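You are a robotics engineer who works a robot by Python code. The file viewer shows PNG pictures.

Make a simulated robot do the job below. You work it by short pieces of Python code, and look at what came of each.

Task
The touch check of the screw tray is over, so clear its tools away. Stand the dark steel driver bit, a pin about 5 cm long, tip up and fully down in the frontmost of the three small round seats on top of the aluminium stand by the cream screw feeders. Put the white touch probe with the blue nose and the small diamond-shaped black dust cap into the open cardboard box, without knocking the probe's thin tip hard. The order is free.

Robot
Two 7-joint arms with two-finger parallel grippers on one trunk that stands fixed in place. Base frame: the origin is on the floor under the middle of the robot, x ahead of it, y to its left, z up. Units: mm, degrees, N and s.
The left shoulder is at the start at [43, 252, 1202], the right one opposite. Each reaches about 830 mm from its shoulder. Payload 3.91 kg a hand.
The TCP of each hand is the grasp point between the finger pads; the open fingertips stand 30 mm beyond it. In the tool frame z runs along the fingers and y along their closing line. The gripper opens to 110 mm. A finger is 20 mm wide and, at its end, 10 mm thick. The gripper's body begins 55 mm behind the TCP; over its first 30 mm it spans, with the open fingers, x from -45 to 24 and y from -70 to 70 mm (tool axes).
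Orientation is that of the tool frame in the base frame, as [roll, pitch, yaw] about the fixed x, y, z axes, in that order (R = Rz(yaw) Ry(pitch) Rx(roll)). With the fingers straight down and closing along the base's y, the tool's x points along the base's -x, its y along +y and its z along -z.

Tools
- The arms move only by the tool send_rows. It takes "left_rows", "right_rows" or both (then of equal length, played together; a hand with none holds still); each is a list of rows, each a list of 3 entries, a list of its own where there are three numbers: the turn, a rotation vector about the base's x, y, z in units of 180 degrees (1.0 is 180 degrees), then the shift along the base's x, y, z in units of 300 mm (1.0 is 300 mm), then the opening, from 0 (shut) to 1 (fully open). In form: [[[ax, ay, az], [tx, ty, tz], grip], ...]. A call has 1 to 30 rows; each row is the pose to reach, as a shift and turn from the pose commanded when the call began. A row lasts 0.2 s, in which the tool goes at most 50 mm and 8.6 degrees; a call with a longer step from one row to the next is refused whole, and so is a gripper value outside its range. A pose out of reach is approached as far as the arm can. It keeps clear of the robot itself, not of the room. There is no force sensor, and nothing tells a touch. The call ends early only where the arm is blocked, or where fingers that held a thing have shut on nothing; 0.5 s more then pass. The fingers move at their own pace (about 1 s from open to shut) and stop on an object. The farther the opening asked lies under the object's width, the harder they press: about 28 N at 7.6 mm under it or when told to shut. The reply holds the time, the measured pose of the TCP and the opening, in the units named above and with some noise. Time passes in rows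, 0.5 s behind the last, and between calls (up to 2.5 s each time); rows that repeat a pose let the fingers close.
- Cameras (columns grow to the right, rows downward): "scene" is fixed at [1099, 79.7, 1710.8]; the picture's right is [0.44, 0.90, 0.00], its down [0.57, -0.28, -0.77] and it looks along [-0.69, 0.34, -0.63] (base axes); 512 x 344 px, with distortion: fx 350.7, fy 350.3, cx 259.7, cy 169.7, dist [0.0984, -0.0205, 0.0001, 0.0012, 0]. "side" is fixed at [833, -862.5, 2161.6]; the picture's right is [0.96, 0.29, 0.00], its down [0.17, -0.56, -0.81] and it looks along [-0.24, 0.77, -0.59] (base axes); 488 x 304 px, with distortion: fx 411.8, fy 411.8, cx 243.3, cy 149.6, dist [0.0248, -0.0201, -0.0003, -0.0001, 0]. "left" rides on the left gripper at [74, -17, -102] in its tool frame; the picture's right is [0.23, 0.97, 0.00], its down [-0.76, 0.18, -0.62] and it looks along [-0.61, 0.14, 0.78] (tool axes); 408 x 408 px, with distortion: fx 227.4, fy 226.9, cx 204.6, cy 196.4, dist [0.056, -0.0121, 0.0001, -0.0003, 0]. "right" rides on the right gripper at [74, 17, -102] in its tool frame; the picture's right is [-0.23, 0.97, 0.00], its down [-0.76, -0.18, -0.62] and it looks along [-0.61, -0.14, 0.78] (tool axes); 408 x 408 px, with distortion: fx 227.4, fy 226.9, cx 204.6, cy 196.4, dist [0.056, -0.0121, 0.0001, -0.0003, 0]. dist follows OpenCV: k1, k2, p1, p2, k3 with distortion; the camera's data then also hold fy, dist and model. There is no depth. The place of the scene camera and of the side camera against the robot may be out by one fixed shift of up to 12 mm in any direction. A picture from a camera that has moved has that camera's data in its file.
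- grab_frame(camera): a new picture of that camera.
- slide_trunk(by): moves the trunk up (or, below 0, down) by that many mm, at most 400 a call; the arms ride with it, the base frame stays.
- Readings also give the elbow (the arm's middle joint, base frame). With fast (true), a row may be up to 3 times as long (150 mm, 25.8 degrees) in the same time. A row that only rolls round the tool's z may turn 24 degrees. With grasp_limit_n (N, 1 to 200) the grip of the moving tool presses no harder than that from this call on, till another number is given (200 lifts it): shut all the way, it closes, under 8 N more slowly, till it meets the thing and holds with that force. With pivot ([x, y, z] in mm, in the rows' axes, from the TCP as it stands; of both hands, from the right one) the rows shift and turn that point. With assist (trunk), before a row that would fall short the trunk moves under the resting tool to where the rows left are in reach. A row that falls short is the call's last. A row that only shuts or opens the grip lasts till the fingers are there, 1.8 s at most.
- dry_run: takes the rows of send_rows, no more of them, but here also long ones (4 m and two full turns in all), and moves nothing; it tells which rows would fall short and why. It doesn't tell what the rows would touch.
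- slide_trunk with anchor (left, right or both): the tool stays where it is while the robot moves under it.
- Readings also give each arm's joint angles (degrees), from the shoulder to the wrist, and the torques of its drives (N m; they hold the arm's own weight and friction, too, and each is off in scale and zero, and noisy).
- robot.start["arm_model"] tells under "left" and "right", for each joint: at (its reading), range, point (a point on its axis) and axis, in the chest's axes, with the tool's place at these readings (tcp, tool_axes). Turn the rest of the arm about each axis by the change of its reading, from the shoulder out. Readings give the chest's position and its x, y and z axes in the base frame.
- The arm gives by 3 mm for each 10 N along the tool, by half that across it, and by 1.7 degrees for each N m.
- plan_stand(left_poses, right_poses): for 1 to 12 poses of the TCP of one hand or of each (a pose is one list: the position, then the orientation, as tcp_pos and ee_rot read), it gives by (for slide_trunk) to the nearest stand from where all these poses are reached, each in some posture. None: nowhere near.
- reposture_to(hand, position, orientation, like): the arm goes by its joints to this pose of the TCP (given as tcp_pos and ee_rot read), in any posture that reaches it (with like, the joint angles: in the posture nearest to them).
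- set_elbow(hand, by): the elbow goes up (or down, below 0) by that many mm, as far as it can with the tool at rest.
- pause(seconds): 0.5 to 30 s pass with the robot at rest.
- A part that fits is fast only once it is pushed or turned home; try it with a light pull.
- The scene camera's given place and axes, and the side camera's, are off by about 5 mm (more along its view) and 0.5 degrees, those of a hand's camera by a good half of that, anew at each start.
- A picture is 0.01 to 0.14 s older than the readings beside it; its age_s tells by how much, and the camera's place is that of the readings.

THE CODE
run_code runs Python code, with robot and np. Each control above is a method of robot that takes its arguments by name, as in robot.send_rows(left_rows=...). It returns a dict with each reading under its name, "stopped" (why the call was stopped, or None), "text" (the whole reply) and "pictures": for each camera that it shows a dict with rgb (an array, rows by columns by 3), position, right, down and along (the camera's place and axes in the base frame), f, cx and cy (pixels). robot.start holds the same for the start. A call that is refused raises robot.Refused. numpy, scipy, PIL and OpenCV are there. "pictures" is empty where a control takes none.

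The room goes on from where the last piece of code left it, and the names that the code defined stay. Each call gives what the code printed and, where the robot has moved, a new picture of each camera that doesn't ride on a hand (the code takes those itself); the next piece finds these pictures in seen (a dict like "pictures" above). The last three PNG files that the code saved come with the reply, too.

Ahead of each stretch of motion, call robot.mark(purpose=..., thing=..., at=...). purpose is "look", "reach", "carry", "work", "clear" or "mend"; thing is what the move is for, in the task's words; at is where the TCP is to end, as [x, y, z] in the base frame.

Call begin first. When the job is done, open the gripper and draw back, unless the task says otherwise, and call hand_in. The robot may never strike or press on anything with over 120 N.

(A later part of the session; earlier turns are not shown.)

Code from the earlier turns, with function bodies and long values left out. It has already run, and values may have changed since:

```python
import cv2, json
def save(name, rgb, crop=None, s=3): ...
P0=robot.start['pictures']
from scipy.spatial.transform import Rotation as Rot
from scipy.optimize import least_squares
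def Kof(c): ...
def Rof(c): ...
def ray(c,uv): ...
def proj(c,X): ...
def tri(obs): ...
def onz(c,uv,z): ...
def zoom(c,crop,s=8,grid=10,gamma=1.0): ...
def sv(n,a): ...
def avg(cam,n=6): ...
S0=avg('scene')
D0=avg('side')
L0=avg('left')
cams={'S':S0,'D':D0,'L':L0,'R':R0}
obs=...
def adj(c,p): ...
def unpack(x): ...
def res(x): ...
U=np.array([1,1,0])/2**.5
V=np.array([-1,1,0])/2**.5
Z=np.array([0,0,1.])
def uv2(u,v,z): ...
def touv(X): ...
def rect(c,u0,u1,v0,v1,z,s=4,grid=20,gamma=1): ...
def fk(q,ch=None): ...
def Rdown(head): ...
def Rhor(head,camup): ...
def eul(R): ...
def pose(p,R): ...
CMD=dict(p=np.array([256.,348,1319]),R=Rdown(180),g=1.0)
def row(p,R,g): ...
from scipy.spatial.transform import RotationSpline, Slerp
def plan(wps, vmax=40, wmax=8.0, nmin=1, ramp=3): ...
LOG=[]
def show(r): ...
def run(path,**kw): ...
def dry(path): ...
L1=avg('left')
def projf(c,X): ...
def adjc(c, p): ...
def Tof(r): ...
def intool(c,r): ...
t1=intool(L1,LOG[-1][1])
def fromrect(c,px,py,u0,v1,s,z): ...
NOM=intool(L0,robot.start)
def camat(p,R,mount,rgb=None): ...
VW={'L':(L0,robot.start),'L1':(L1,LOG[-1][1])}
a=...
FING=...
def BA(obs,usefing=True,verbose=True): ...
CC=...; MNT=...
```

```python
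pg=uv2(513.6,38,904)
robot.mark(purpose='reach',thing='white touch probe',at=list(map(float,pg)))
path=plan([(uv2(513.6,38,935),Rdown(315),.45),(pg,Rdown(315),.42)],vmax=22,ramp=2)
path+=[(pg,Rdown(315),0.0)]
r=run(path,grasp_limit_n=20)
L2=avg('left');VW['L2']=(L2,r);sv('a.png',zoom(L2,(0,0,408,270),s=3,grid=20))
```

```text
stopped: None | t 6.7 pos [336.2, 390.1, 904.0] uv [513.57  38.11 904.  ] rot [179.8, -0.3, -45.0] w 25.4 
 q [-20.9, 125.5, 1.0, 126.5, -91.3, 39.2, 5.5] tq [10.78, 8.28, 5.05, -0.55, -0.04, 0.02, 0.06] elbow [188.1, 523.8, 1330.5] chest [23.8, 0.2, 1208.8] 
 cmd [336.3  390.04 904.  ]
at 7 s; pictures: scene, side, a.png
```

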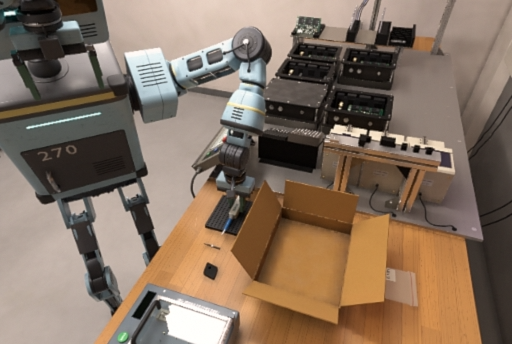

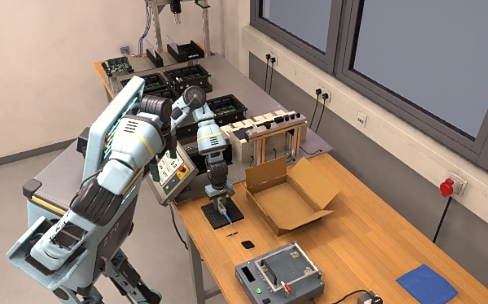

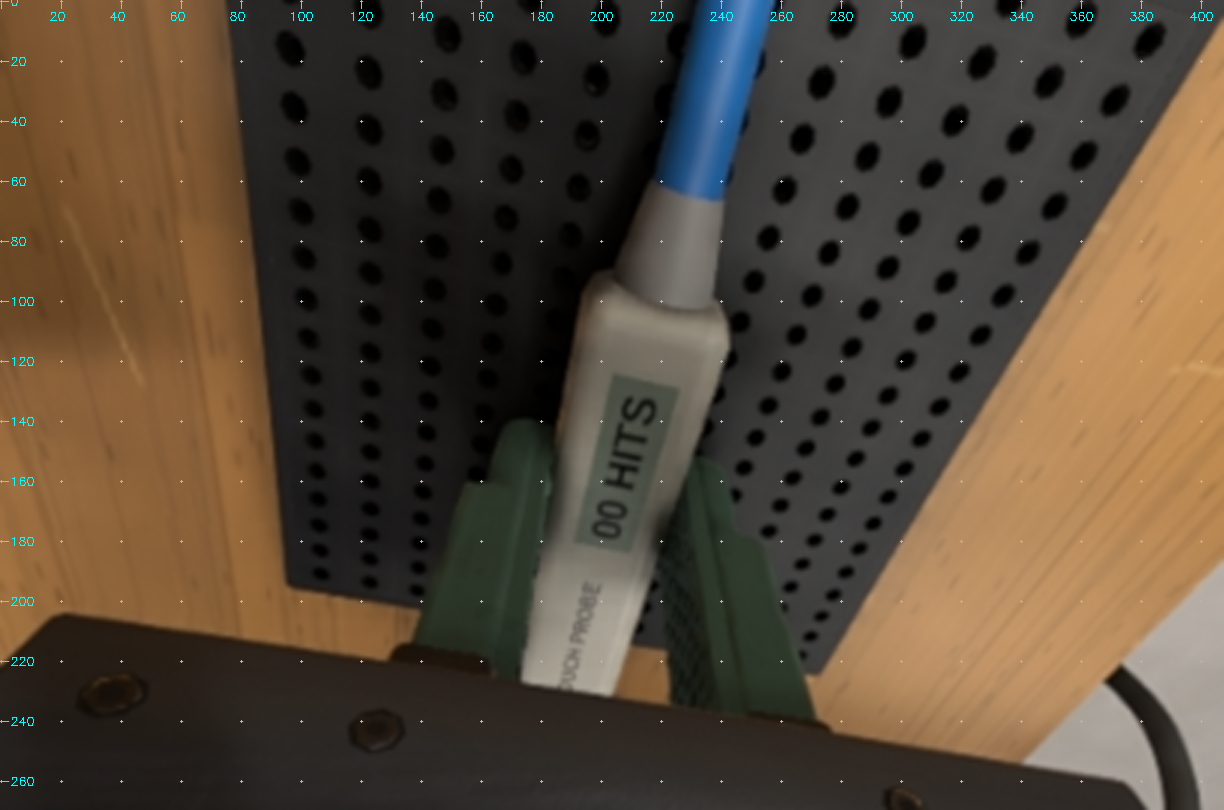

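```python
np.set_printoptions(legacy='1.25')
def camdiff(c,r,cmd=None):
    p,R=Tof(r);n=camat(p,R,NOM)
    out=[c['position']-n['position'],np.degrees(Rot.from_matrix(Rof(c).T@Rof(n)).as_rotvec())]
    if cmd:
        n=camat(cmd['p'],cmd['R'],NOM);out+=['vs cmd',c['position']-n['position'],np.degrees(Rot.from_matrix(Rof(c).T@Rof(n)).as_rotvec())]
    return out
print(camdiff(L0,robot.start));print(camdiff(L1,LOG[0][1],LOG[0][0]));print(camdiff(L2,LOG[1][1],LOG[1][0]))
def cur(k): p,R=Tof(VW[k][1]);return camat(p,R,MNT,VW[k][0]['rgb'])
def hole(c,u,v,z=870.7):
    for it in range(3):
        a=rect(c,u-3.5,u+3.5-1e-6,v-3.5+1e-6,v+3.5,z,s=6,grid=0).mean(2)
        bg=np.percentile(a,70);lo=a.min()
        w=np.clip((bg+lo)/2+.2*(bg-lo)-a,0,None)
        if w.sum()==0 or bg>80 or lo>0.35*bg or a.max()>1.7*bg: return None
        yy,xx=np.indices(a.shape);u+= (w*xx).sum()/w.sum()/6-3.5;v+=3.5-(w*yy).sum()/w.sum()/6
    if not 7<(w>0).sum()/36<22: return None
    q=projf(c,uv2(u,v,z))[0]
    if q[1]<7: return None
    return tuple(q),u,v
c1=CC['L1'];c2=cur('L2');n=0
for i in [0,2,3,8,9,11]:
    for j in [0,4,8,12,14]:
        u=450.5+i*11.5;v=82.7-j*7.38
        a,b=hole(c1,u,v),hole(c2,u,v)
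        if a and b: obs['g%d_%d'%(i,j)]=dict(L1=a[0],L2=b[0]);n+=1;print(i,j,np.round([a[1]-u,a[2]-v,b[1]-u,b[2]-v],2))
CC,MNT,PT=BA(obs)
for k in ['plcd','h0','h3','g0_8','g11_8','bit_tip','bit_end','cap','caphole','flapA1','flapA2','boxAB','boxDA','boxBC','flapB1','seat1']: print(k,touv(PT[k]))
print('box floor corner',touv(tri([(CC['S'],(349.5,235)),(CC['D'],(286,181.3)),(CC['L'],(275.5,202))])[0]),'outer bottom',touv(onz(CC['D'],(277.5,236.3),859)))
sv('a.png',zoom(S0,(230,175,395,330),s=6));sv('b.png',zoom(L0,(140,135,300,245),s=7))
```

```text
[array([-0.23, -1.07,  1.3 ]), array([-0., -0.,  0.])]
[array([-0.54, -2.41,  0.51]), array([-0.22, -0.05, -0.07]), 'vs cmd', array([ 0.76, -2.03,  0.5 ]), array([-0.16,  0.45,  0.23])]
[array([ 0.78, -0.92,  0.97]), array([0.07, 0.15, 0.  ]), 'vs cmd', array([ 0.55, -0.24,  1.3 ]), array([-0.29,  0.08,  0.  ])]
0 4 [-0.22  0.19 -0.11 -1.07]
0 8 [-0.15  0.14 -0.15 -0.79]
0 12 [-0.3   0.03 -0.23 -0.54]
0 14 [-0.19  0.04 -0.26 -0.38]
2 8 [-0.17  0.12 -0.2  -0.79]
2 12 [-0.05  0.09 -0.27 -0.46]
2 14 [-0.11  0.07 -0.27 -0.36]
3 8 [-0.04  0.11 -0.26 -0.77]
3 12 [-0.04  0.02 -0.31 -0.45]
3 14 [-0.08  0.08 -0.34 -0.38]
8 8 [-0.04  0.01 -0.76 -0.94]
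8 12 [ 0.    0.06 -0.79 -0.44]
8 14 [-0.14 -0.12 -0.85 -0.36]
9 4 [ 0.09 -0.02 -0.87 -1.09]
9 8 [ 0.05 -0.06 -0.93 -0.88]
9 12 [-0.17 -0.1  -0.85 -0.41]
9 14 [-0.15  0.03 -0.83 -0.39]
11 0 [ 0.09 -0.01 -1.14 -1.77]
11 4 [ 0.17 -0.14 -1.33 -1.17]
11 8 [ 0.02  0.01 -1.04 -0.89]
11 12 [-0.1   0.05 -1.15 -0.47]
11 14 [-0.05  0.02 -1.12 -0.24]
cost 33.95061827497963
[[-1.6   8.53 -0.05  0.21 -0.49 -0.12]
 [ 1.39 -2.4   0.89  0.06  0.25 -0.14]
 [-0.35 -0.03 -1.16 -0.1   0.14 -0.02]
 [-1.48  1.12  0.82 -0.24 -0.21  0.07]] [-0.33  2.99  1.76]
[[ 0.04 -0.04  0.   -0.01 -0.04  0.  ]
 [-0.17 -0.26 -0.   -0.07  0.03  0.  ]
 [ 0.13  0.34  0.02  0.02 -0.01 -0.03]]
fing [[ 0.06  0.12  0.43 -0.54  0.21 -0.81  0.39]
 [-0.32  0.73 -0.63  0.19 -1.25  1.03  0.  ]]
plcd [513.35  25.51 891.31]
h0 [450.15 -50.26 870.95]
h3 [576.63  82.58 870.34]
g0_8 [448.61  24.66 867.07]
g11_8 [577.75  24.72 866.45]
bit_tip [ 468.32 -119.76  862.21]
bit_end [ 522.02 -119.48  858.59]
cap [ 527.52 -198.25  858.66]
caphole [ 522.43 -192.14  864.5 ]
flapA1 [ 605.17   67.76 1000.96]
flapA2 [ 604.06 -219.28 1006.94]
boxAB [661.98  61.35 904.96]
boxDA [ 661.06 -215.12  904.47]
boxBC [882.04  60.33 907.61]
flapB1 [ 662.38   75.67 1008.35]
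seat1 [ 973.05  222.45 1107.13]
box floor corner [879.34  51.63 867.12] outer bottom [ 658.61 -221.01  859.  ]
at 7 s; pictures: a.png, b.png
```

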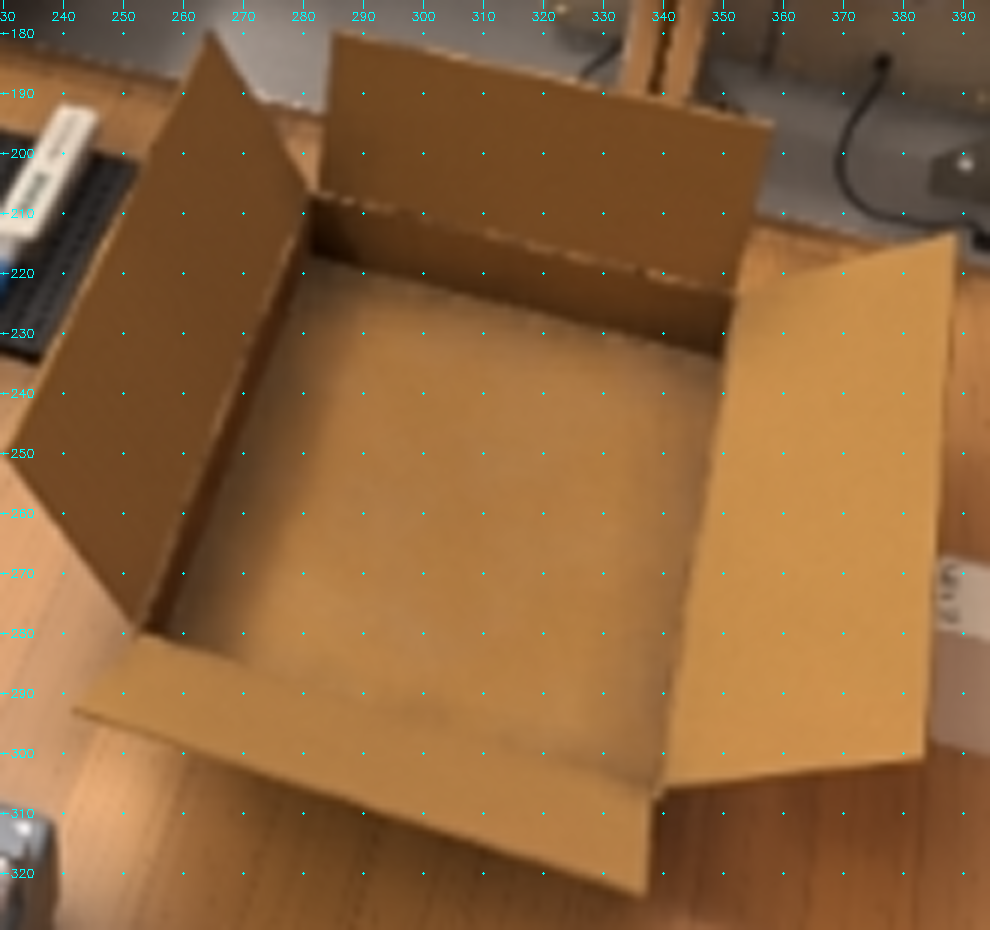

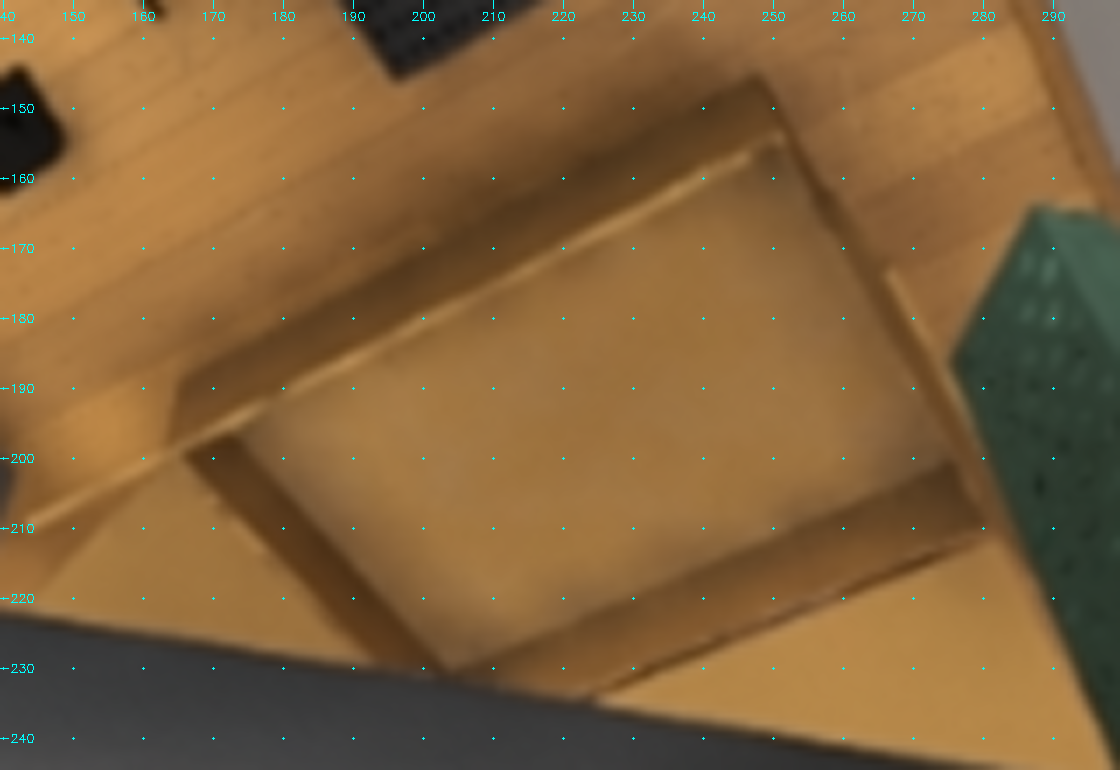

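```python
def woodmask(a): return (a[...,0]>1.12*a[...,1])&(a[...,1]>1.15*a[...,2])&(a[...,0]>60)
def hp(a,s): g=np.log(a.mean(2)+5).astype(np.float32);return cv2.GaussianBlur(g,(0,0),.45*s)-cv2.GaussianBlur(g,(0,0),2.5*s)
def match(c1,c2,u,v,z,h=10,m=4,s=3,mask=woodmask):
    A=rect(c1,u-h-m,u+h+m-1e-6,v-h-m+1e-6,v+h+m,z,s=s,grid=0);B=rect(c2,u-h-m,u+h+m-1e-6,v-h-m+1e-6,v+h+m,z,s=s,grid=0)
    if mask is not None and (mask(A).mean()<.999 or mask(B).mean()<.999): return None
    a=hp(A,s)[m*s:-m*s,m*s:-m*s];b=hp(B,s);M=cv2.matchTemplate(b,a,cv2.TM_CCOEFF_NORMED)
    j,i=np.unravel_index(M.argmax(),M.shape)
    if min(i,j)<1 or max(i,j)>M.shape[0]-2: return None
    g=np.array([M[j,i+1]-M[j,i-1],M[j+1,i]-M[j-1,i]])/2
    xy=(M[j+1,i+1]+M[j-1,i-1]-M[j+1,i-1]-M[j-1,i+1])/4
    H=np.array([[M[j,i+1]+M[j,i-1]-2*M[j,i],xy],[xy,M[j+1,i]+M[j-1,i]-2*M[j,i]]])
    d=-np.linalg.solve(H,g);du=(i+d[0])/s-m;dv=-((j+d[1])/s-m)
    return dict(du=du,dv=dv,ncc=M[j,i],curv=-np.linalg.eigvalsh(H)[1],a=tuple(projf(c1,uv2(u,v,z))[0]),b=tuple(projf(c2,uv2(u+du,v+dv,z))[0]))
for u in range(380,660,15):
    for v in range(-60,140,20):
        q=match(CC['L1'],CC['L2'],u,v,857)
        if q and q['ncc']>.8 and q['curv']>.015: print(u,v,round(q['ncc'],2),round(q['curv'],3),touv(tri([(CC['L1'],q['a']),(CC['L2'],q['b'])])[0]))
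print('tray',np.median([PT[k][2] for k in PT if k[0]=='g']))
Rp=Rdown(315)
path=plan([(uv2(515,35,1020),Rp,0),(uv2(600,5,1085),Rp,0),(uv2(730,-38,1050),Rp,0),(uv2(765,-45,945),Rp,0)],vmax=38)
print(len(path),dry(path+[(uv2(765,-45,895),Rp,0)]));print([tuple(np.round(touv(x[0]))) for x in path])
```

```text
410 0 0.91 0.02 [409.     0.14 855.18]
410 20 0.94 0.018 [408.87  20.43 854.94]
410 60 0.96 0.017 [408.63  61.07 854.48]
tray 867.0249232219323
15 every row is in reach
[(513.0, 38.0, 917.0), (513.0, 37.0, 942.0), (514.0, 36.0, 979.0), (515.0, 35.0, 1017.0), (531.0, 29.0, 1049.0), (560.0, 19.0, 1071.0), (593.0, 7.0, 1084.0), (628.0, -5.0, 1083.0), (664.0, -17.0, 1077.0), (698.0, -28.0, 1067.0), (730.0, -38.0, 1050.0), (750.0, -43.0, 1018.0), (760.0, -45.0, 982.0), (764.0, -45.0, 958.0), (765.0, -45.0, 945.0)]
at 7 s; pictures: scene, side
```

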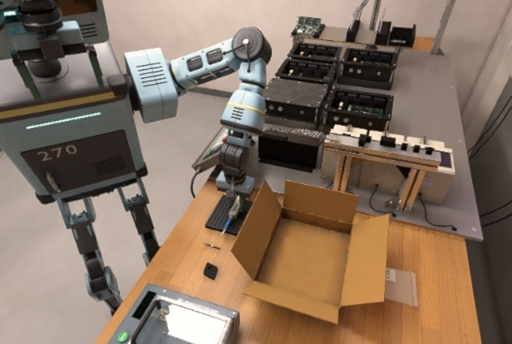

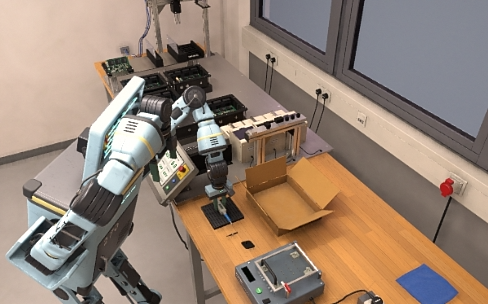

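```python
robot.mark(purpose='carry',thing='white touch probe',at=list(map(float,uv2(765,-45,896))))
r=run(path)
L3=avg('left');VW['L3']=(L3,r);sv('a.png',zoom(L3,(0,0,408,270),s=3,grid=20));print(camdiff(L3,r,CMD))
```

```text
stopped: None | t 10.1 pos [573.6, 508.7, 946.5] uv [765.3  -45.89 946.5 ] rot [-179.8, -0.1, -45.0] w 25.3 
 q [-51.7, 138.8, 27.1, 56.1, -45.3, 61.3, -50.4] tq [19.8, 4.07, 4.5, -4.61, -0.06, -0.08, 0.06] elbow [296.5, 461.2, 1266.1] chest [24.0, 0.3, 1208.8] 
 cmd [572.76 509.12 945.  ]
[array([-0.27, -0.17, -2.09]), array([ 0.13,  0.15, -0.02]), 'vs cmd', array([ 0.2 , -0.71, -0.4 ]), array([ 0.2 , -0.06, -0.02])]
at 10 s; pictures: scene, side, a.png
```

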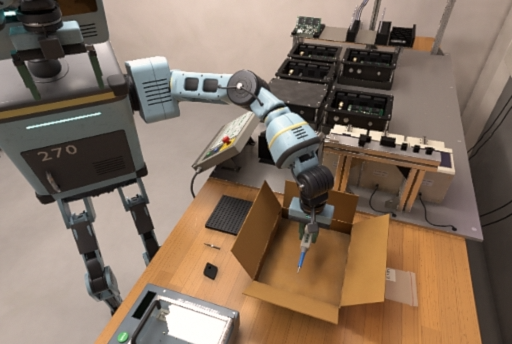

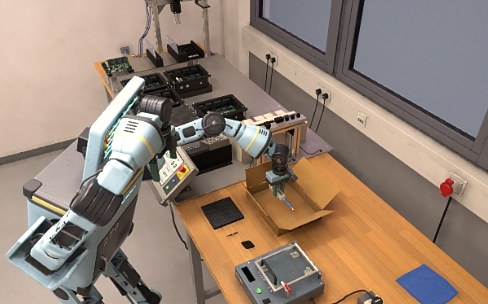

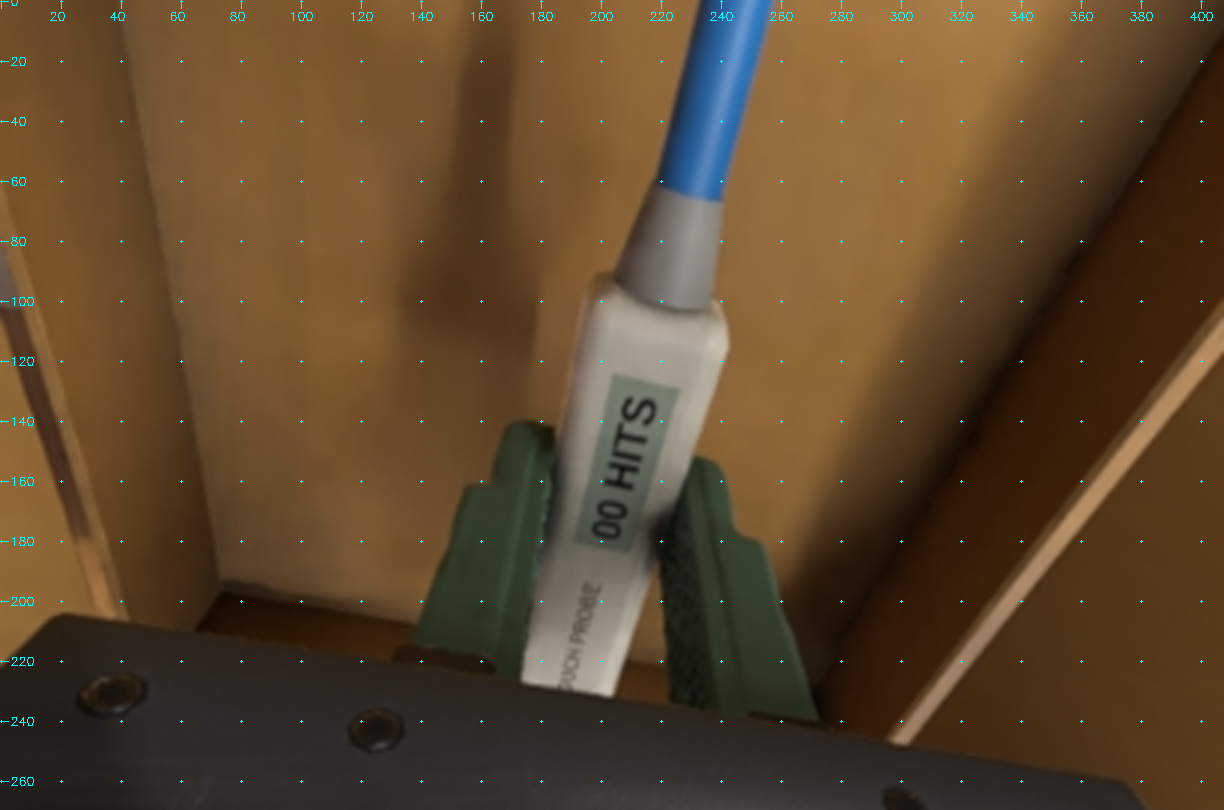

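```python
c3=camat(CMD['p']+[.3,-.2,.4],CMD['R'],MNT,L3['rgb'])
X,e=tri([(CC['S'],(349.7,234.2)),(CC['D'],(286,181.3)),(CC['L'],(275.5,200.2)),(c3,(73.5,196.5))]);print(touv(X),e)
X,e=tri([(CC['L'],(275.5,200.2)),(c3,(73.5,196.5))]);print(touv(X),e)
sv('a.png',np.hstack([rect(c,640,910,-240,80,860,s=2,gamma=.7) for c in [CC['L'],c3,CC['S']]]))
```

```text
[878.49  54.78 864.  ] [array([-1. ,  0.4]), array([-0. ,  0.1]), array([0.8, 0.3]), array([-2.2,  0.1])]
[875.7   53.28 864.75] [array([0.1, 0.1]), array([ 0.3, -0.1])]
at 10 s; pictures: a.png
```

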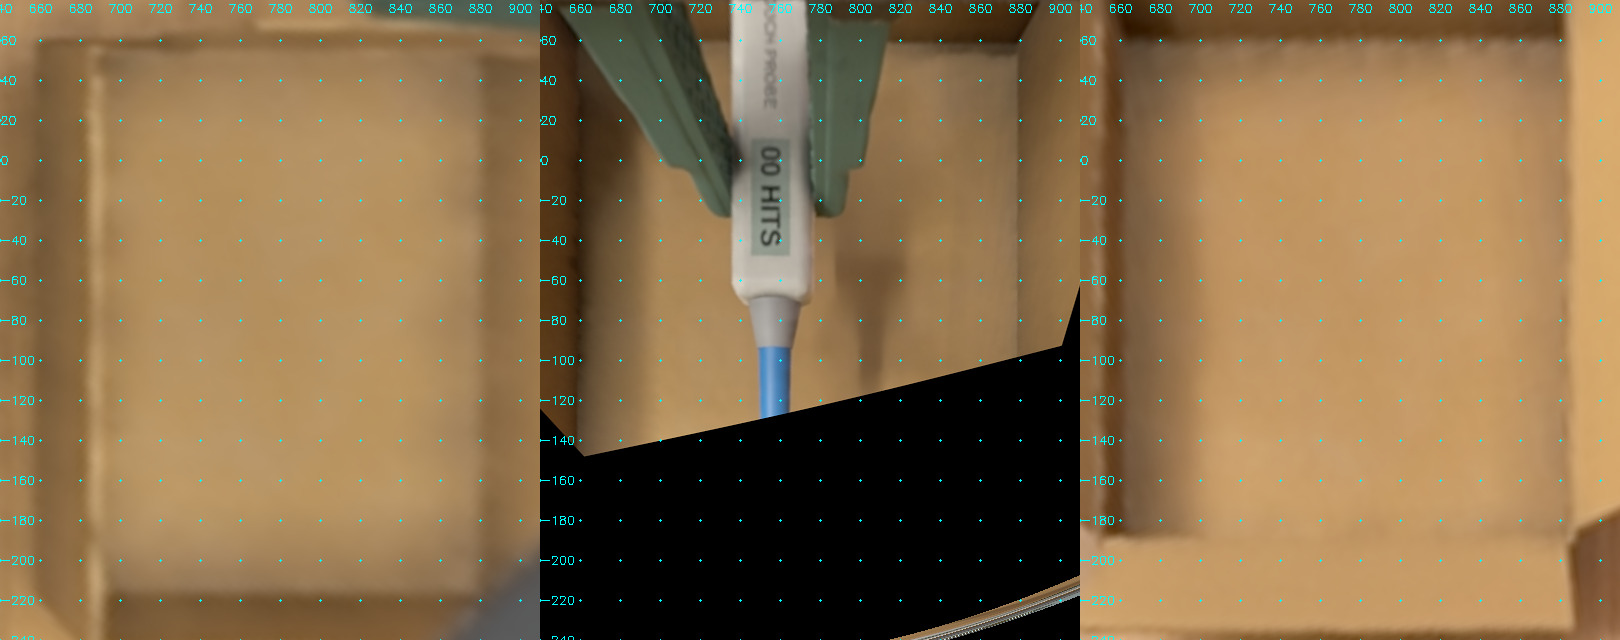

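```python
path=[(uv2(765,-45,z),Rp,0) for z in [935,920,908,901,897.5,896]]
r=run(path)
L4=avg('left');VW['L4']=(L4,r);sv('a.png',zoom(L4,(0,0,408,270),s=3,grid=20));print(camdiff(L4,r,CMD))
def shift(a,b,crop):
    A=a['rgb'].mean(2)[crop[1]:crop[3],crop[0]:crop[2]].astype(np.float32);B=b['rgb'].mean(2).astype(np.float32)
    W=np.array([[1,0,crop[0]],[0,1,crop[1]]],np.float32)
    cc,W=cv2.findTransformECC(A,B,W,cv2.MOTION_TRANSLATION,(3,100,1e-6),None,1);return cc,W[:,2]-crop[:2]
print(shift(L2,L3,(195,128,222,182)),shift(L3,L4,(195,128,222,182)))
c4=camat(CMD['p']+[.3,-.2,.4],CMD['R'],MNT,L4['rgb'])
sv('b.png',np.hstack([rect(c,640,910,-140,80,860,s=3,gamma=.7) for c in [c3,c4]]))
```

```text
stopped: None | t 11.5 pos [572.5, 510.3, 896.4] uv [765.66 -43.98 896.4 ] rot [-179.8, 0.0, -45.0] w 25.3 
 q [-58.7, 139.8, 28.3, 52.8, -43.8, 57.5, -51.9] tq [19.9, 3.07, 4.17, -4.92, -0.06, -0.08, 0.04] elbow [306.7, 456.0, 1231.5] chest [23.9, 0.3, 1208.8] 
 cmd [572.76 509.12 896.  ]
[array([-0.59, -0.34,  1.44]), array([-0.01,  0.07,  0.03]), 'vs cmd', array([-1.1 ,  0.59,  1.9 ]), array([ 0.13, -0.07,  0.03])]
(0.8087624880872989, array([-0.26,  0.18])) (0.9983576816137589, array([ 0.02, -0.03]))
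at 12 s; pictures: scene, side, a.png, b.png
```

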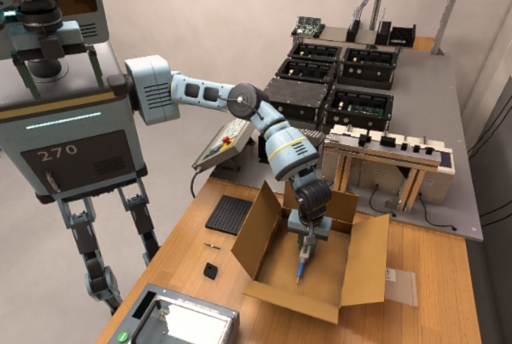

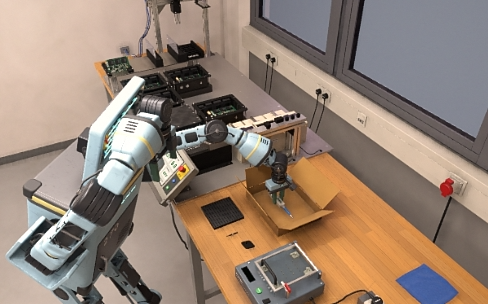

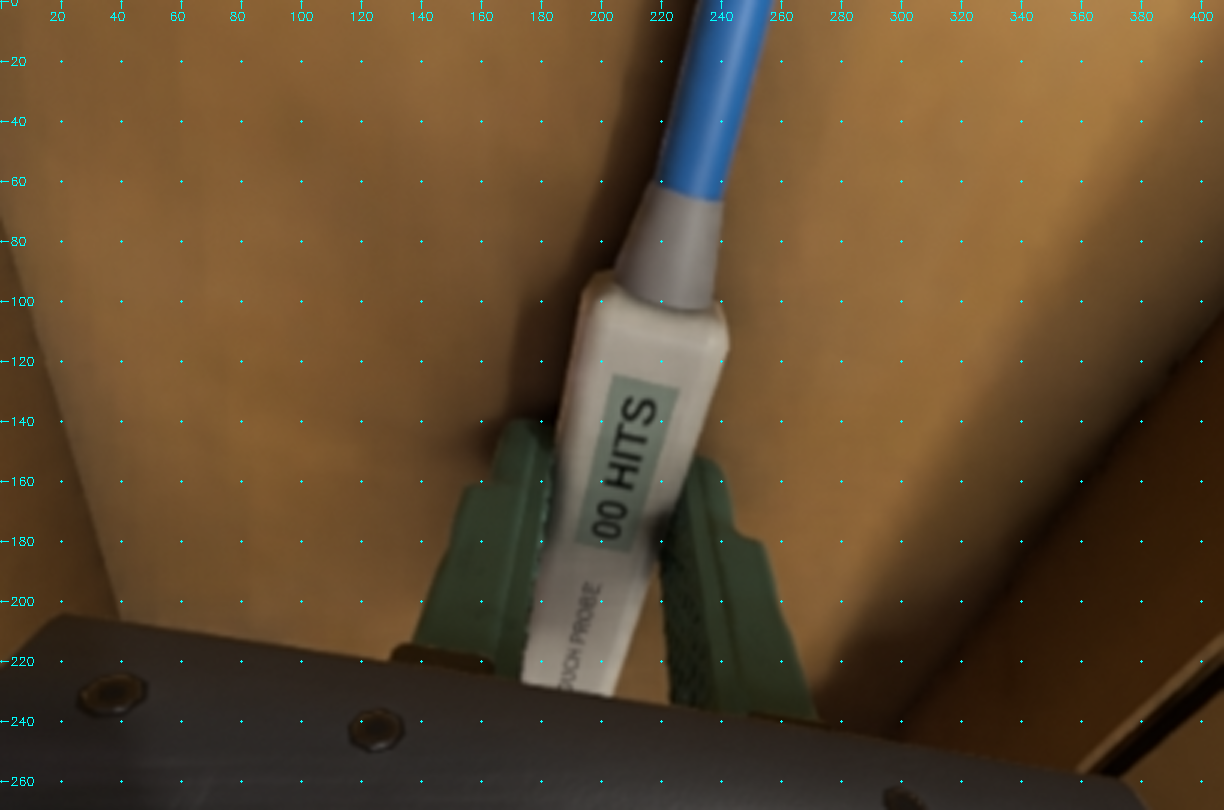

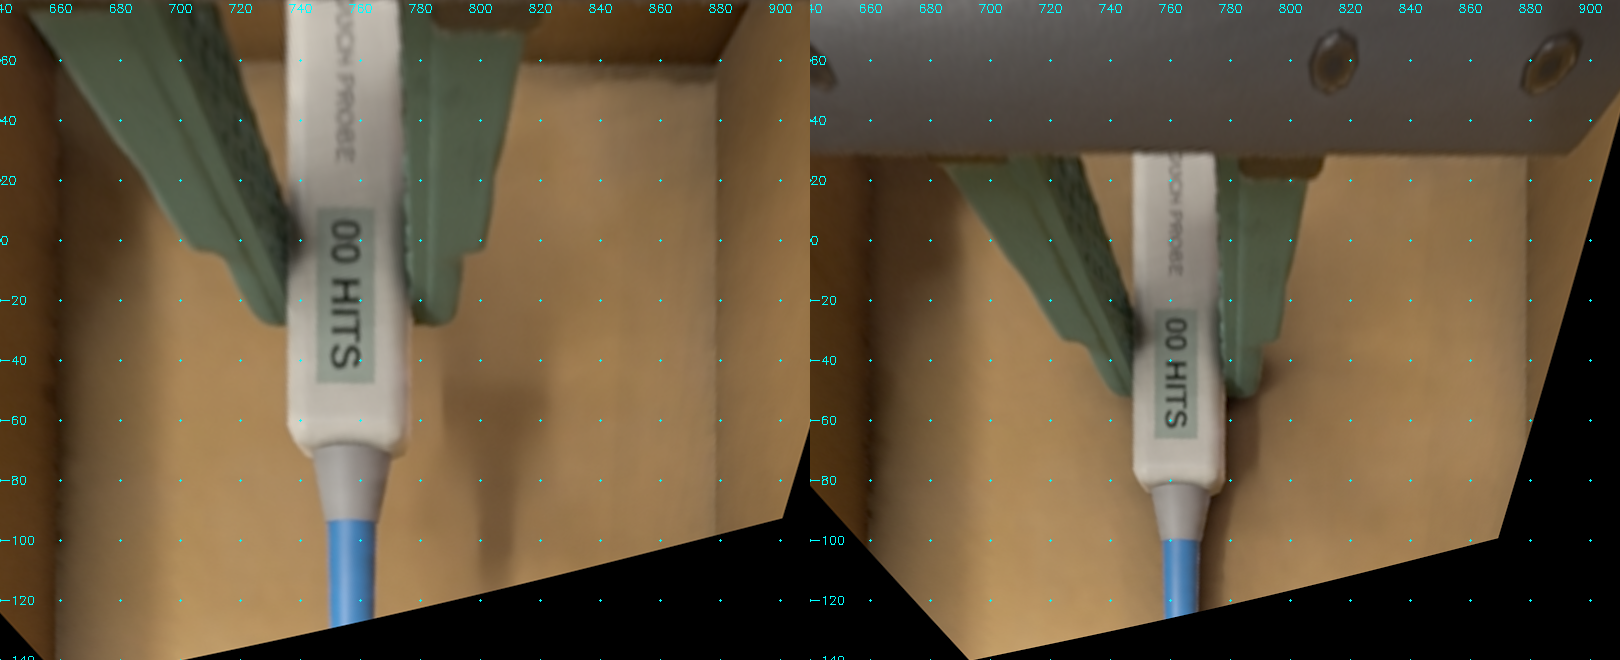

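```python
def withrgb(k,c): d=dict(CC[k]);d['rgb']=c['rgb'];return d
S4=withrgb('S',avg('scene'));D4=withrgb('D',avg('side'))
def over(c,crop,s,pts,gamma=.7,col=(255,0,0)):
    a=zoom(c,crop,s=s,gamma=gamma)
    for q in projf(c,pts): cv2.circle(a,tuple(map(int,(q-crop[:2]+.5)*s)),2,col,-1)
    return a
tp=[[74,-17,-102],[104,-17,-116]]+[[x,y,z] for x in (-24,24) for y in (-70,70) for z in (-55,-110)]
W=CMD['p']+CMD['R'].apply(tp)
sv('a.png',np.hstack([over(S4,(280,170,345,260),10,W),over(D4,(255,138,300,198),15,W)]))
sv('b.png',zoom(L0,(320,170,408,300),s=8,gamma=.5))
sv('c.png',np.vstack([zoom(S0,(350,128,440,160),s=14,gamma=.45),zoom(D0,(250,108,310,134),s=21,gamma=.45)]))
```

```text
at 12 s; pictures: a.png, b.png, c.png
```

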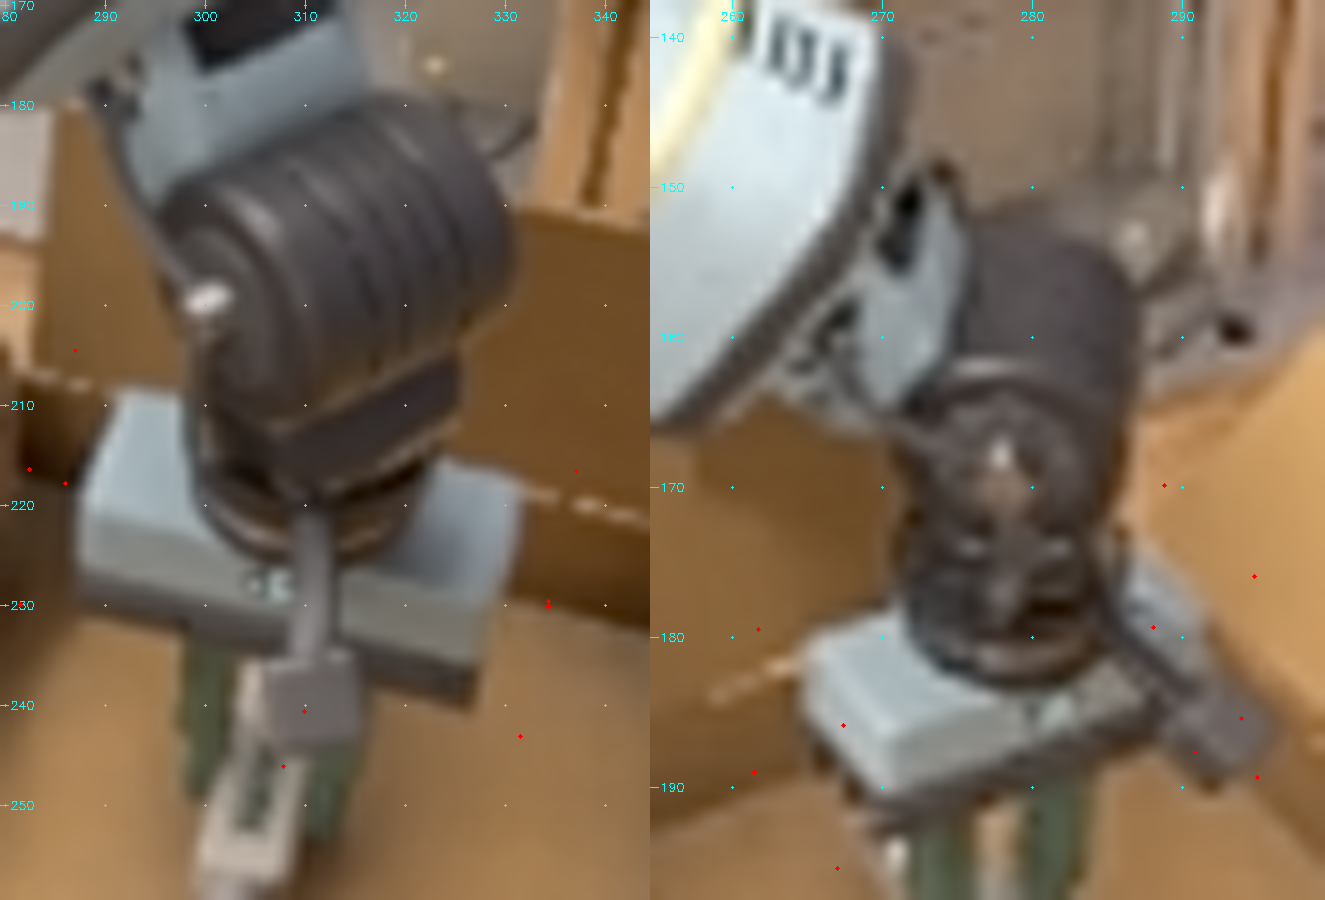

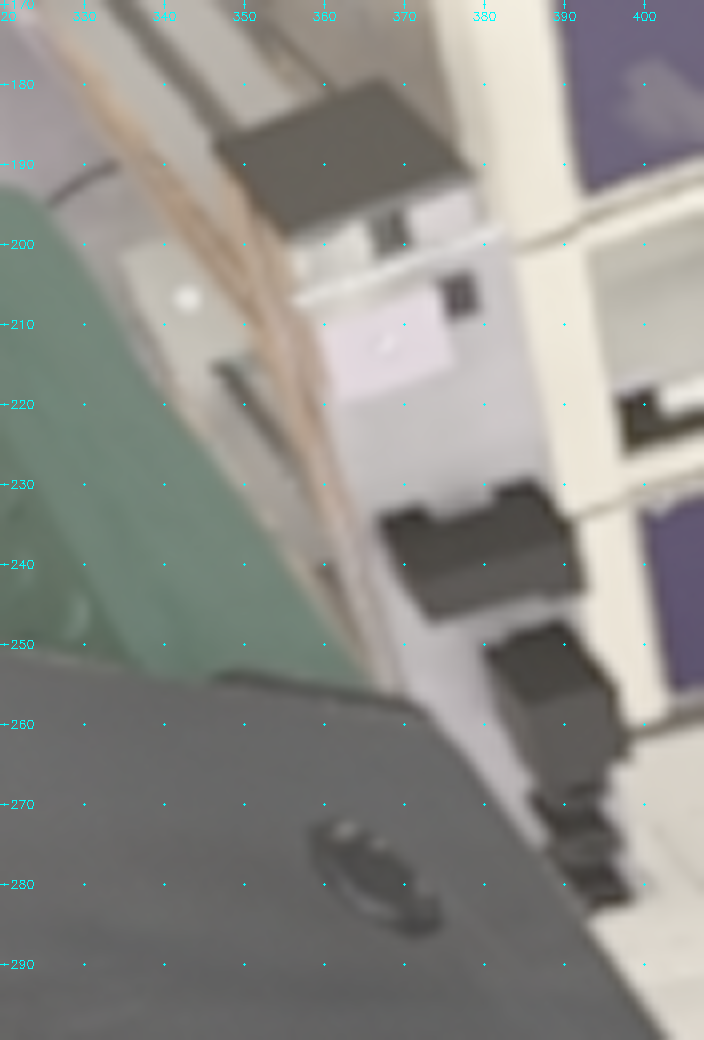

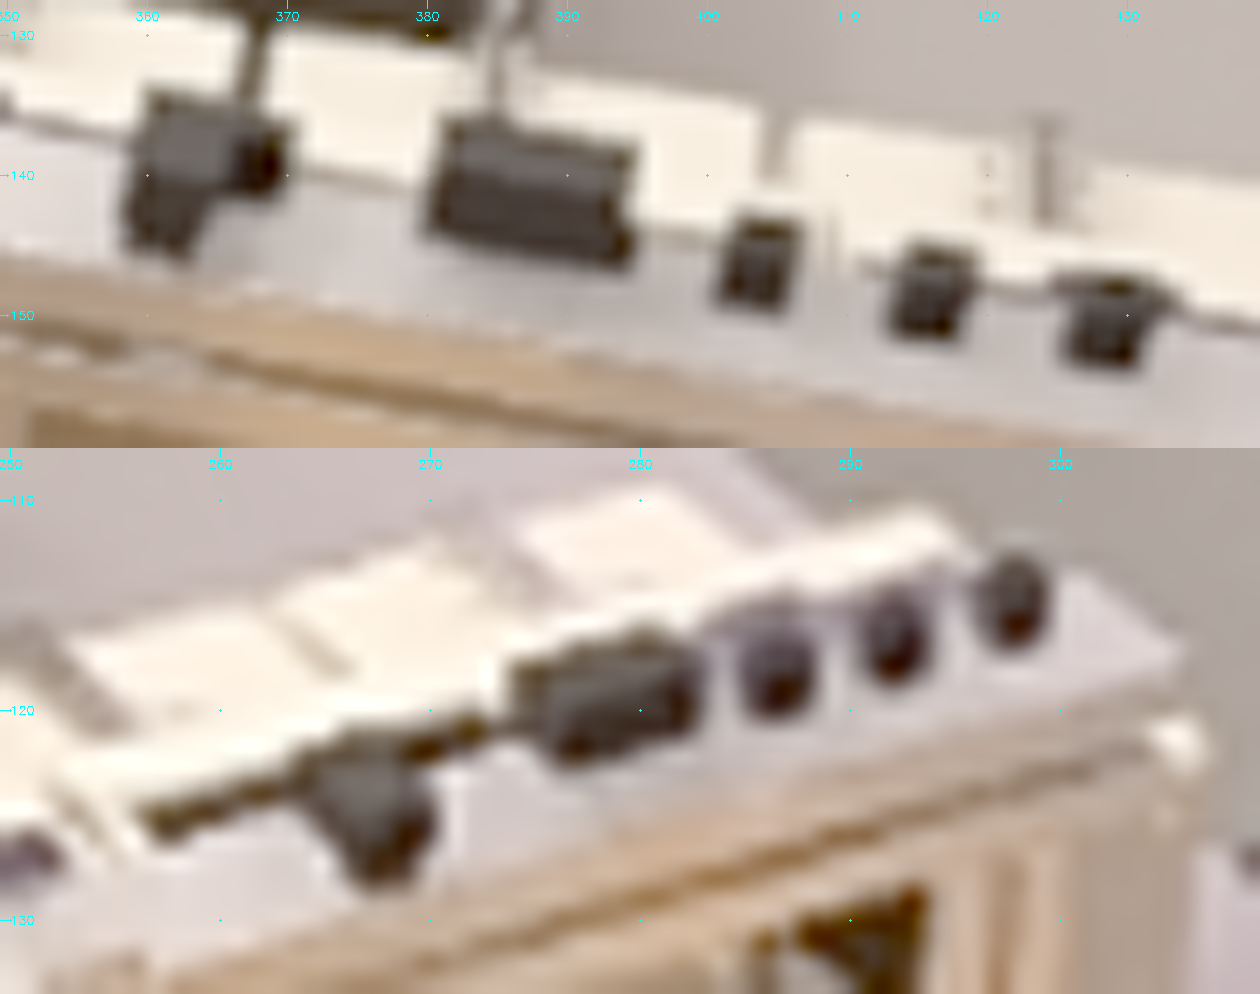

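```python
from scipy.spatial import cKDTree
def boxpts(x,y,z,d=5):
    g=[np.linspace(a,b,max(2,int(abs(b-a)/d)+1)) for a,b in (x,y,z)]
    P=np.stack(np.meshgrid(*g,indexing='ij'),-1);m=np.ones(P.shape[:3],bool);m[1:-1,1:-1,1:-1]=False;return P[m]
def quad(a,b,c,d,n=70):
    s,t=np.meshgrid(np.linspace(0,1,n),np.linspace(0,1,n//2));s=s.reshape(-1,1);t=t.reshape(-1,1)
    return (a*(1-s)+b*s)*(1-t)+(d*(1-s)+c*s)*t
def uvb(u,v,z,d=5): P=boxpts(u,v,z,d);return P[:,:1]*U+P[:,1:2]*V+P[:,2:]*Z
def gpts(w):
    cam=boxpts((-14,14),(-14,14),(-32,0))@Rof(NOM)+NOM['position']
    return dict(fing=np.r_[boxpts((-10,10),(w/2,w/2+14),(-55,30)),boxpts((-10,10),(-w/2-14,-w/2),(-55,30))],body=np.r_[boxpts((-24,24),(-70,70),(-110,-55)),boxpts((-45,-24),(-20,20),(-100,-55))],cam=cam,wrist=np.r_[boxpts((-36,36),(-36,36),(-150,-110),8),boxpts((-45,45),(-45,45),(-230,-150),8)])
OB={'A':quad(PT['boxAB'],PT['boxDA'],PT['flapA2'],PT['flapA1']),'B':quad(PT['boxAB'],PT['boxBC'],PT['flapB2'],PT['flapB1']),'C':quad(PT['boxBC'],PT['boxCD'],PT['flapC2'],PT['flapC1']),'D':quad(PT['boxCD'],PT['boxDA'],PT['flapD2'],PT['flapD1']),
 'stand':uvb((750,1072),(196,248),(1050,1099)),'blocks':np.r_[uvb((852,872),(198,246),(1099,1122),3),uvb((905,950),(210,235),(1099,1122),3)],'fixture':uvb((420,670),(-540,-305),(860,960),8),'pendant':uvb((350,480),(140,480),(900,1045),10)}
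TREES={k:cKDTree(v) for k,v in OB.items()}
def clear(path,sub=3):
    best={};prev=(CMD['p'],CMD['R'],CMD['g'])
    for i,x in enumerate(path):
        for s in range(1,sub+1):
            f=s/sub;p=prev[0]*(1-f)+x[0]*f;R=Slerp([0,1],Rot.concatenate([prev[1],x[1]]))(f)
            for part,P in gpts(max(x[2]*110,5)).items():
                Wp=p+R.apply(P)
                for k,T in TREES.items():
                    d=T.query(Wp,distance_upper_bound=60)[0].min()
                    if d<best.get(k,(60,))[0]: best[k]=(round(d,1),part,i)
        prev=x
    return best
def Rlean(head,t): return Rdown(head)*Rot.from_euler('y',t,degrees=True)
def tcpfor(tip,R,off=(0,0,30)): return np.array(tip)-R.apply(off)
Rc=Rlean(36,20);print(Rc.apply([0,0,1]))
p0=CMD['p'].copy();CMD['g']=.42
pre=tcpfor(uv2(515,-196,915),Rc)
path=plan([(uv2(763,-47,965),Rp,.45),(uv2(700,-85,1060),Rlean(340,7),.5),(uv2(580,-150,1080),Rlean(10,15),.5),(uv2(500,-192,1020),Rlean(30,20),.52),(pre,Rc,.52)],vmax=42)
print(len(path),dry(path),clear(path),clear([(tcpfor(uv2(527.5,-198,862),Rc),Rc,.5)],1))
```

```text
[ 0.28  0.2  -0.94]
16 every row is in reach {'A': (37.7, 'fing', 7), 'fixture': (54.9, 'body', 15)} {'fixture': (38.9, 'body', 0), 'A': (34.4, 'cam', 0)}
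at 12 s; pictures: scene, side
```

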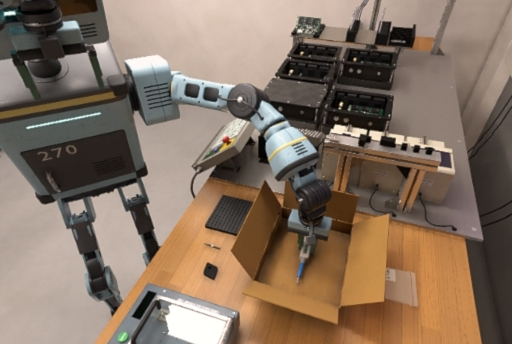

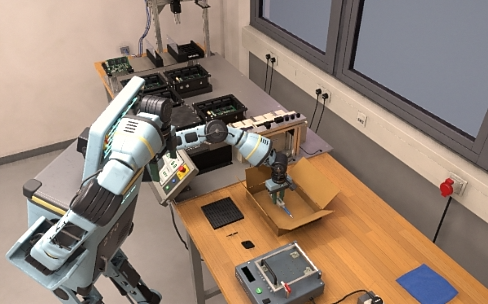

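```python
Rc=Rlean(36,16);pre=tcpfor(uv2(516,-196,912),Rc)
robot.mark(purpose='clear',thing='white touch probe',at=list(map(float,p0)))
run([(p0,Rp,.42)])
path=plan([(uv2(763,-47,965),Rp,.45),(uv2(700,-85,1060),Rlean(340,7),.5),(uv2(580,-150,1080),Rlean(10,13),.5),(uv2(500,-192,1020),Rlean(30,16),.52),(pre,Rc,.52)],vmax=42)
cl=clear(path);print(cl);assert min(v[0] for v in cl.values())>20
robot.mark(purpose='reach',thing='black dust cap',at=list(map(float,tcpfor(uv2(527.5,-198,861),Rc))))
r=run(path)
def snap(name,r,fn='a.png',crop=(0,0,408,270),s=3,gamma=1):
    c=avg('left',8);VW[name]=(c,r);r['cmd']=dict(CMD);sv(fn,zoom(c,crop,s=s,grid=20,gamma=gamma));print(camdiff(c,r,CMD));return c
L5=snap('L5',r)
```

```text
stopped: None | t 12.1 pos [572.7, 510.3, 896.6] uv [765.8  -44.12 896.6 ] rot [-179.8, -0.1, -45.0] w 46.4 
 q [-58.8, 139.8, 28.3, 52.7, -43.8, 57.5, -51.9] tq [18.98, 2.99, 3.88, -4.68, -0.06, 0.03, 0.05] elbow [306.7, 456.0, 1231.5] chest [23.9, 0.2, 1208.8] 
 cmd [572.76 509.12 896.  ]
{'A': (37.8, 'fing', 7), 'fixture': (54.4, 'body', 15)}
stopped: None | t 15.7 pos [497.0, 221.6, 940.0] uv [ 508.13 -194.74  940.  ] rot [-179.9, -16.0, 35.8] w 56.5 
 q [-52.3, 144.9, 52.1, 108.4, -100.3, 64.8, 110.4] tq [17.62, 1.36, 7.16, -1.02, -0.35, 0.08, -0.02] elbow [319.7, 422.0, 1271.6] chest [24.5, -0.4, 1208.8] 
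 cmd [496.77 221.41 940.84]
[array([ 0.17, -1.02,  1.09]), array([-0.04,  0.  ,  0.08]), 'vs cmd', array([ 0.63, -1.07,  0.28]), array([ 0.04,  0.06, -0.09])]
at 16 s; pictures: scene, side, a.png
```

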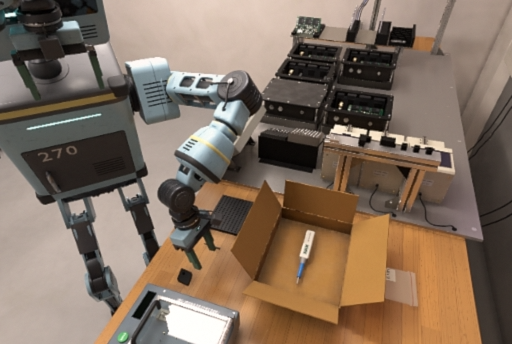

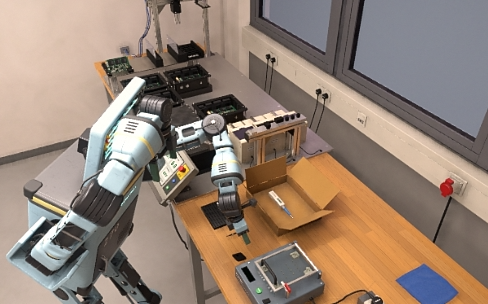

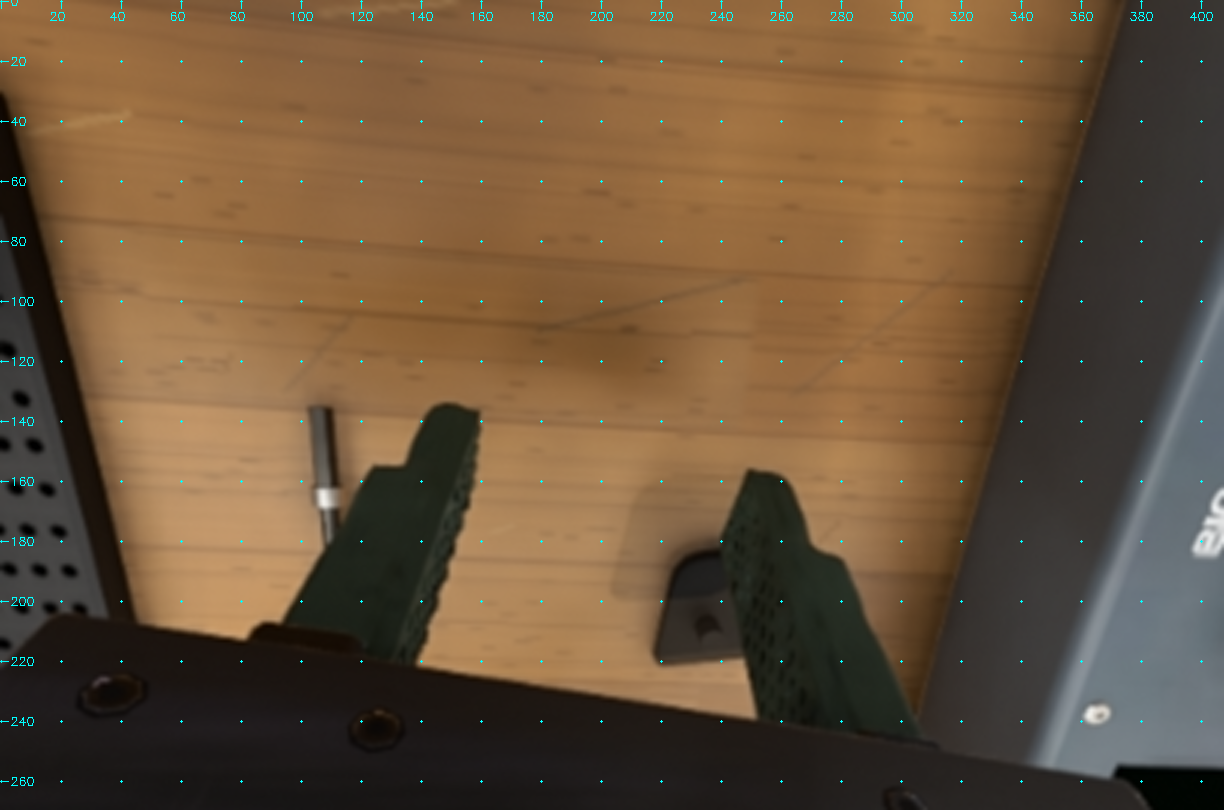

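```python
def best(k,m=None):
    c,r=VW[k];p,R=Tof(r);cm=r['cmd']
    Rc_=Rot.from_matrix(Rof(c).T@Rof(NOM));Rm=Rot.concatenate([R,cm['R'],Rc_]).mean()
    return .5*p+.5*cm['p'],Rm
def cur(k): p,R=best(k);return camat(p,R,MNT,VW[k][0]['rgb'])
S5=withrgb('S',avg('scene'));D5=withrgb('D',avg('side'));R5=withrgb('R',avg('right'));c5=cur('L5')
sv('a.png',np.vstack([np.hstack([rect(c,400,600,-310,-100,865,s=3,gamma=.6) for c in cs]) for cs in [(S5,D5),(R5,c5)]]))
sv('b.png',np.hstack([zoom(S5,(160,235,230,305),s=9,gamma=.6),zoom(L5,(200,160,270,230),s=9,gamma=.6)]))
sv('c.png',zoom(L5,(85,125,135,195),s=12,gamma=.8))
```

```text
at 16 s; pictures: a.png, b.png, c.png
```

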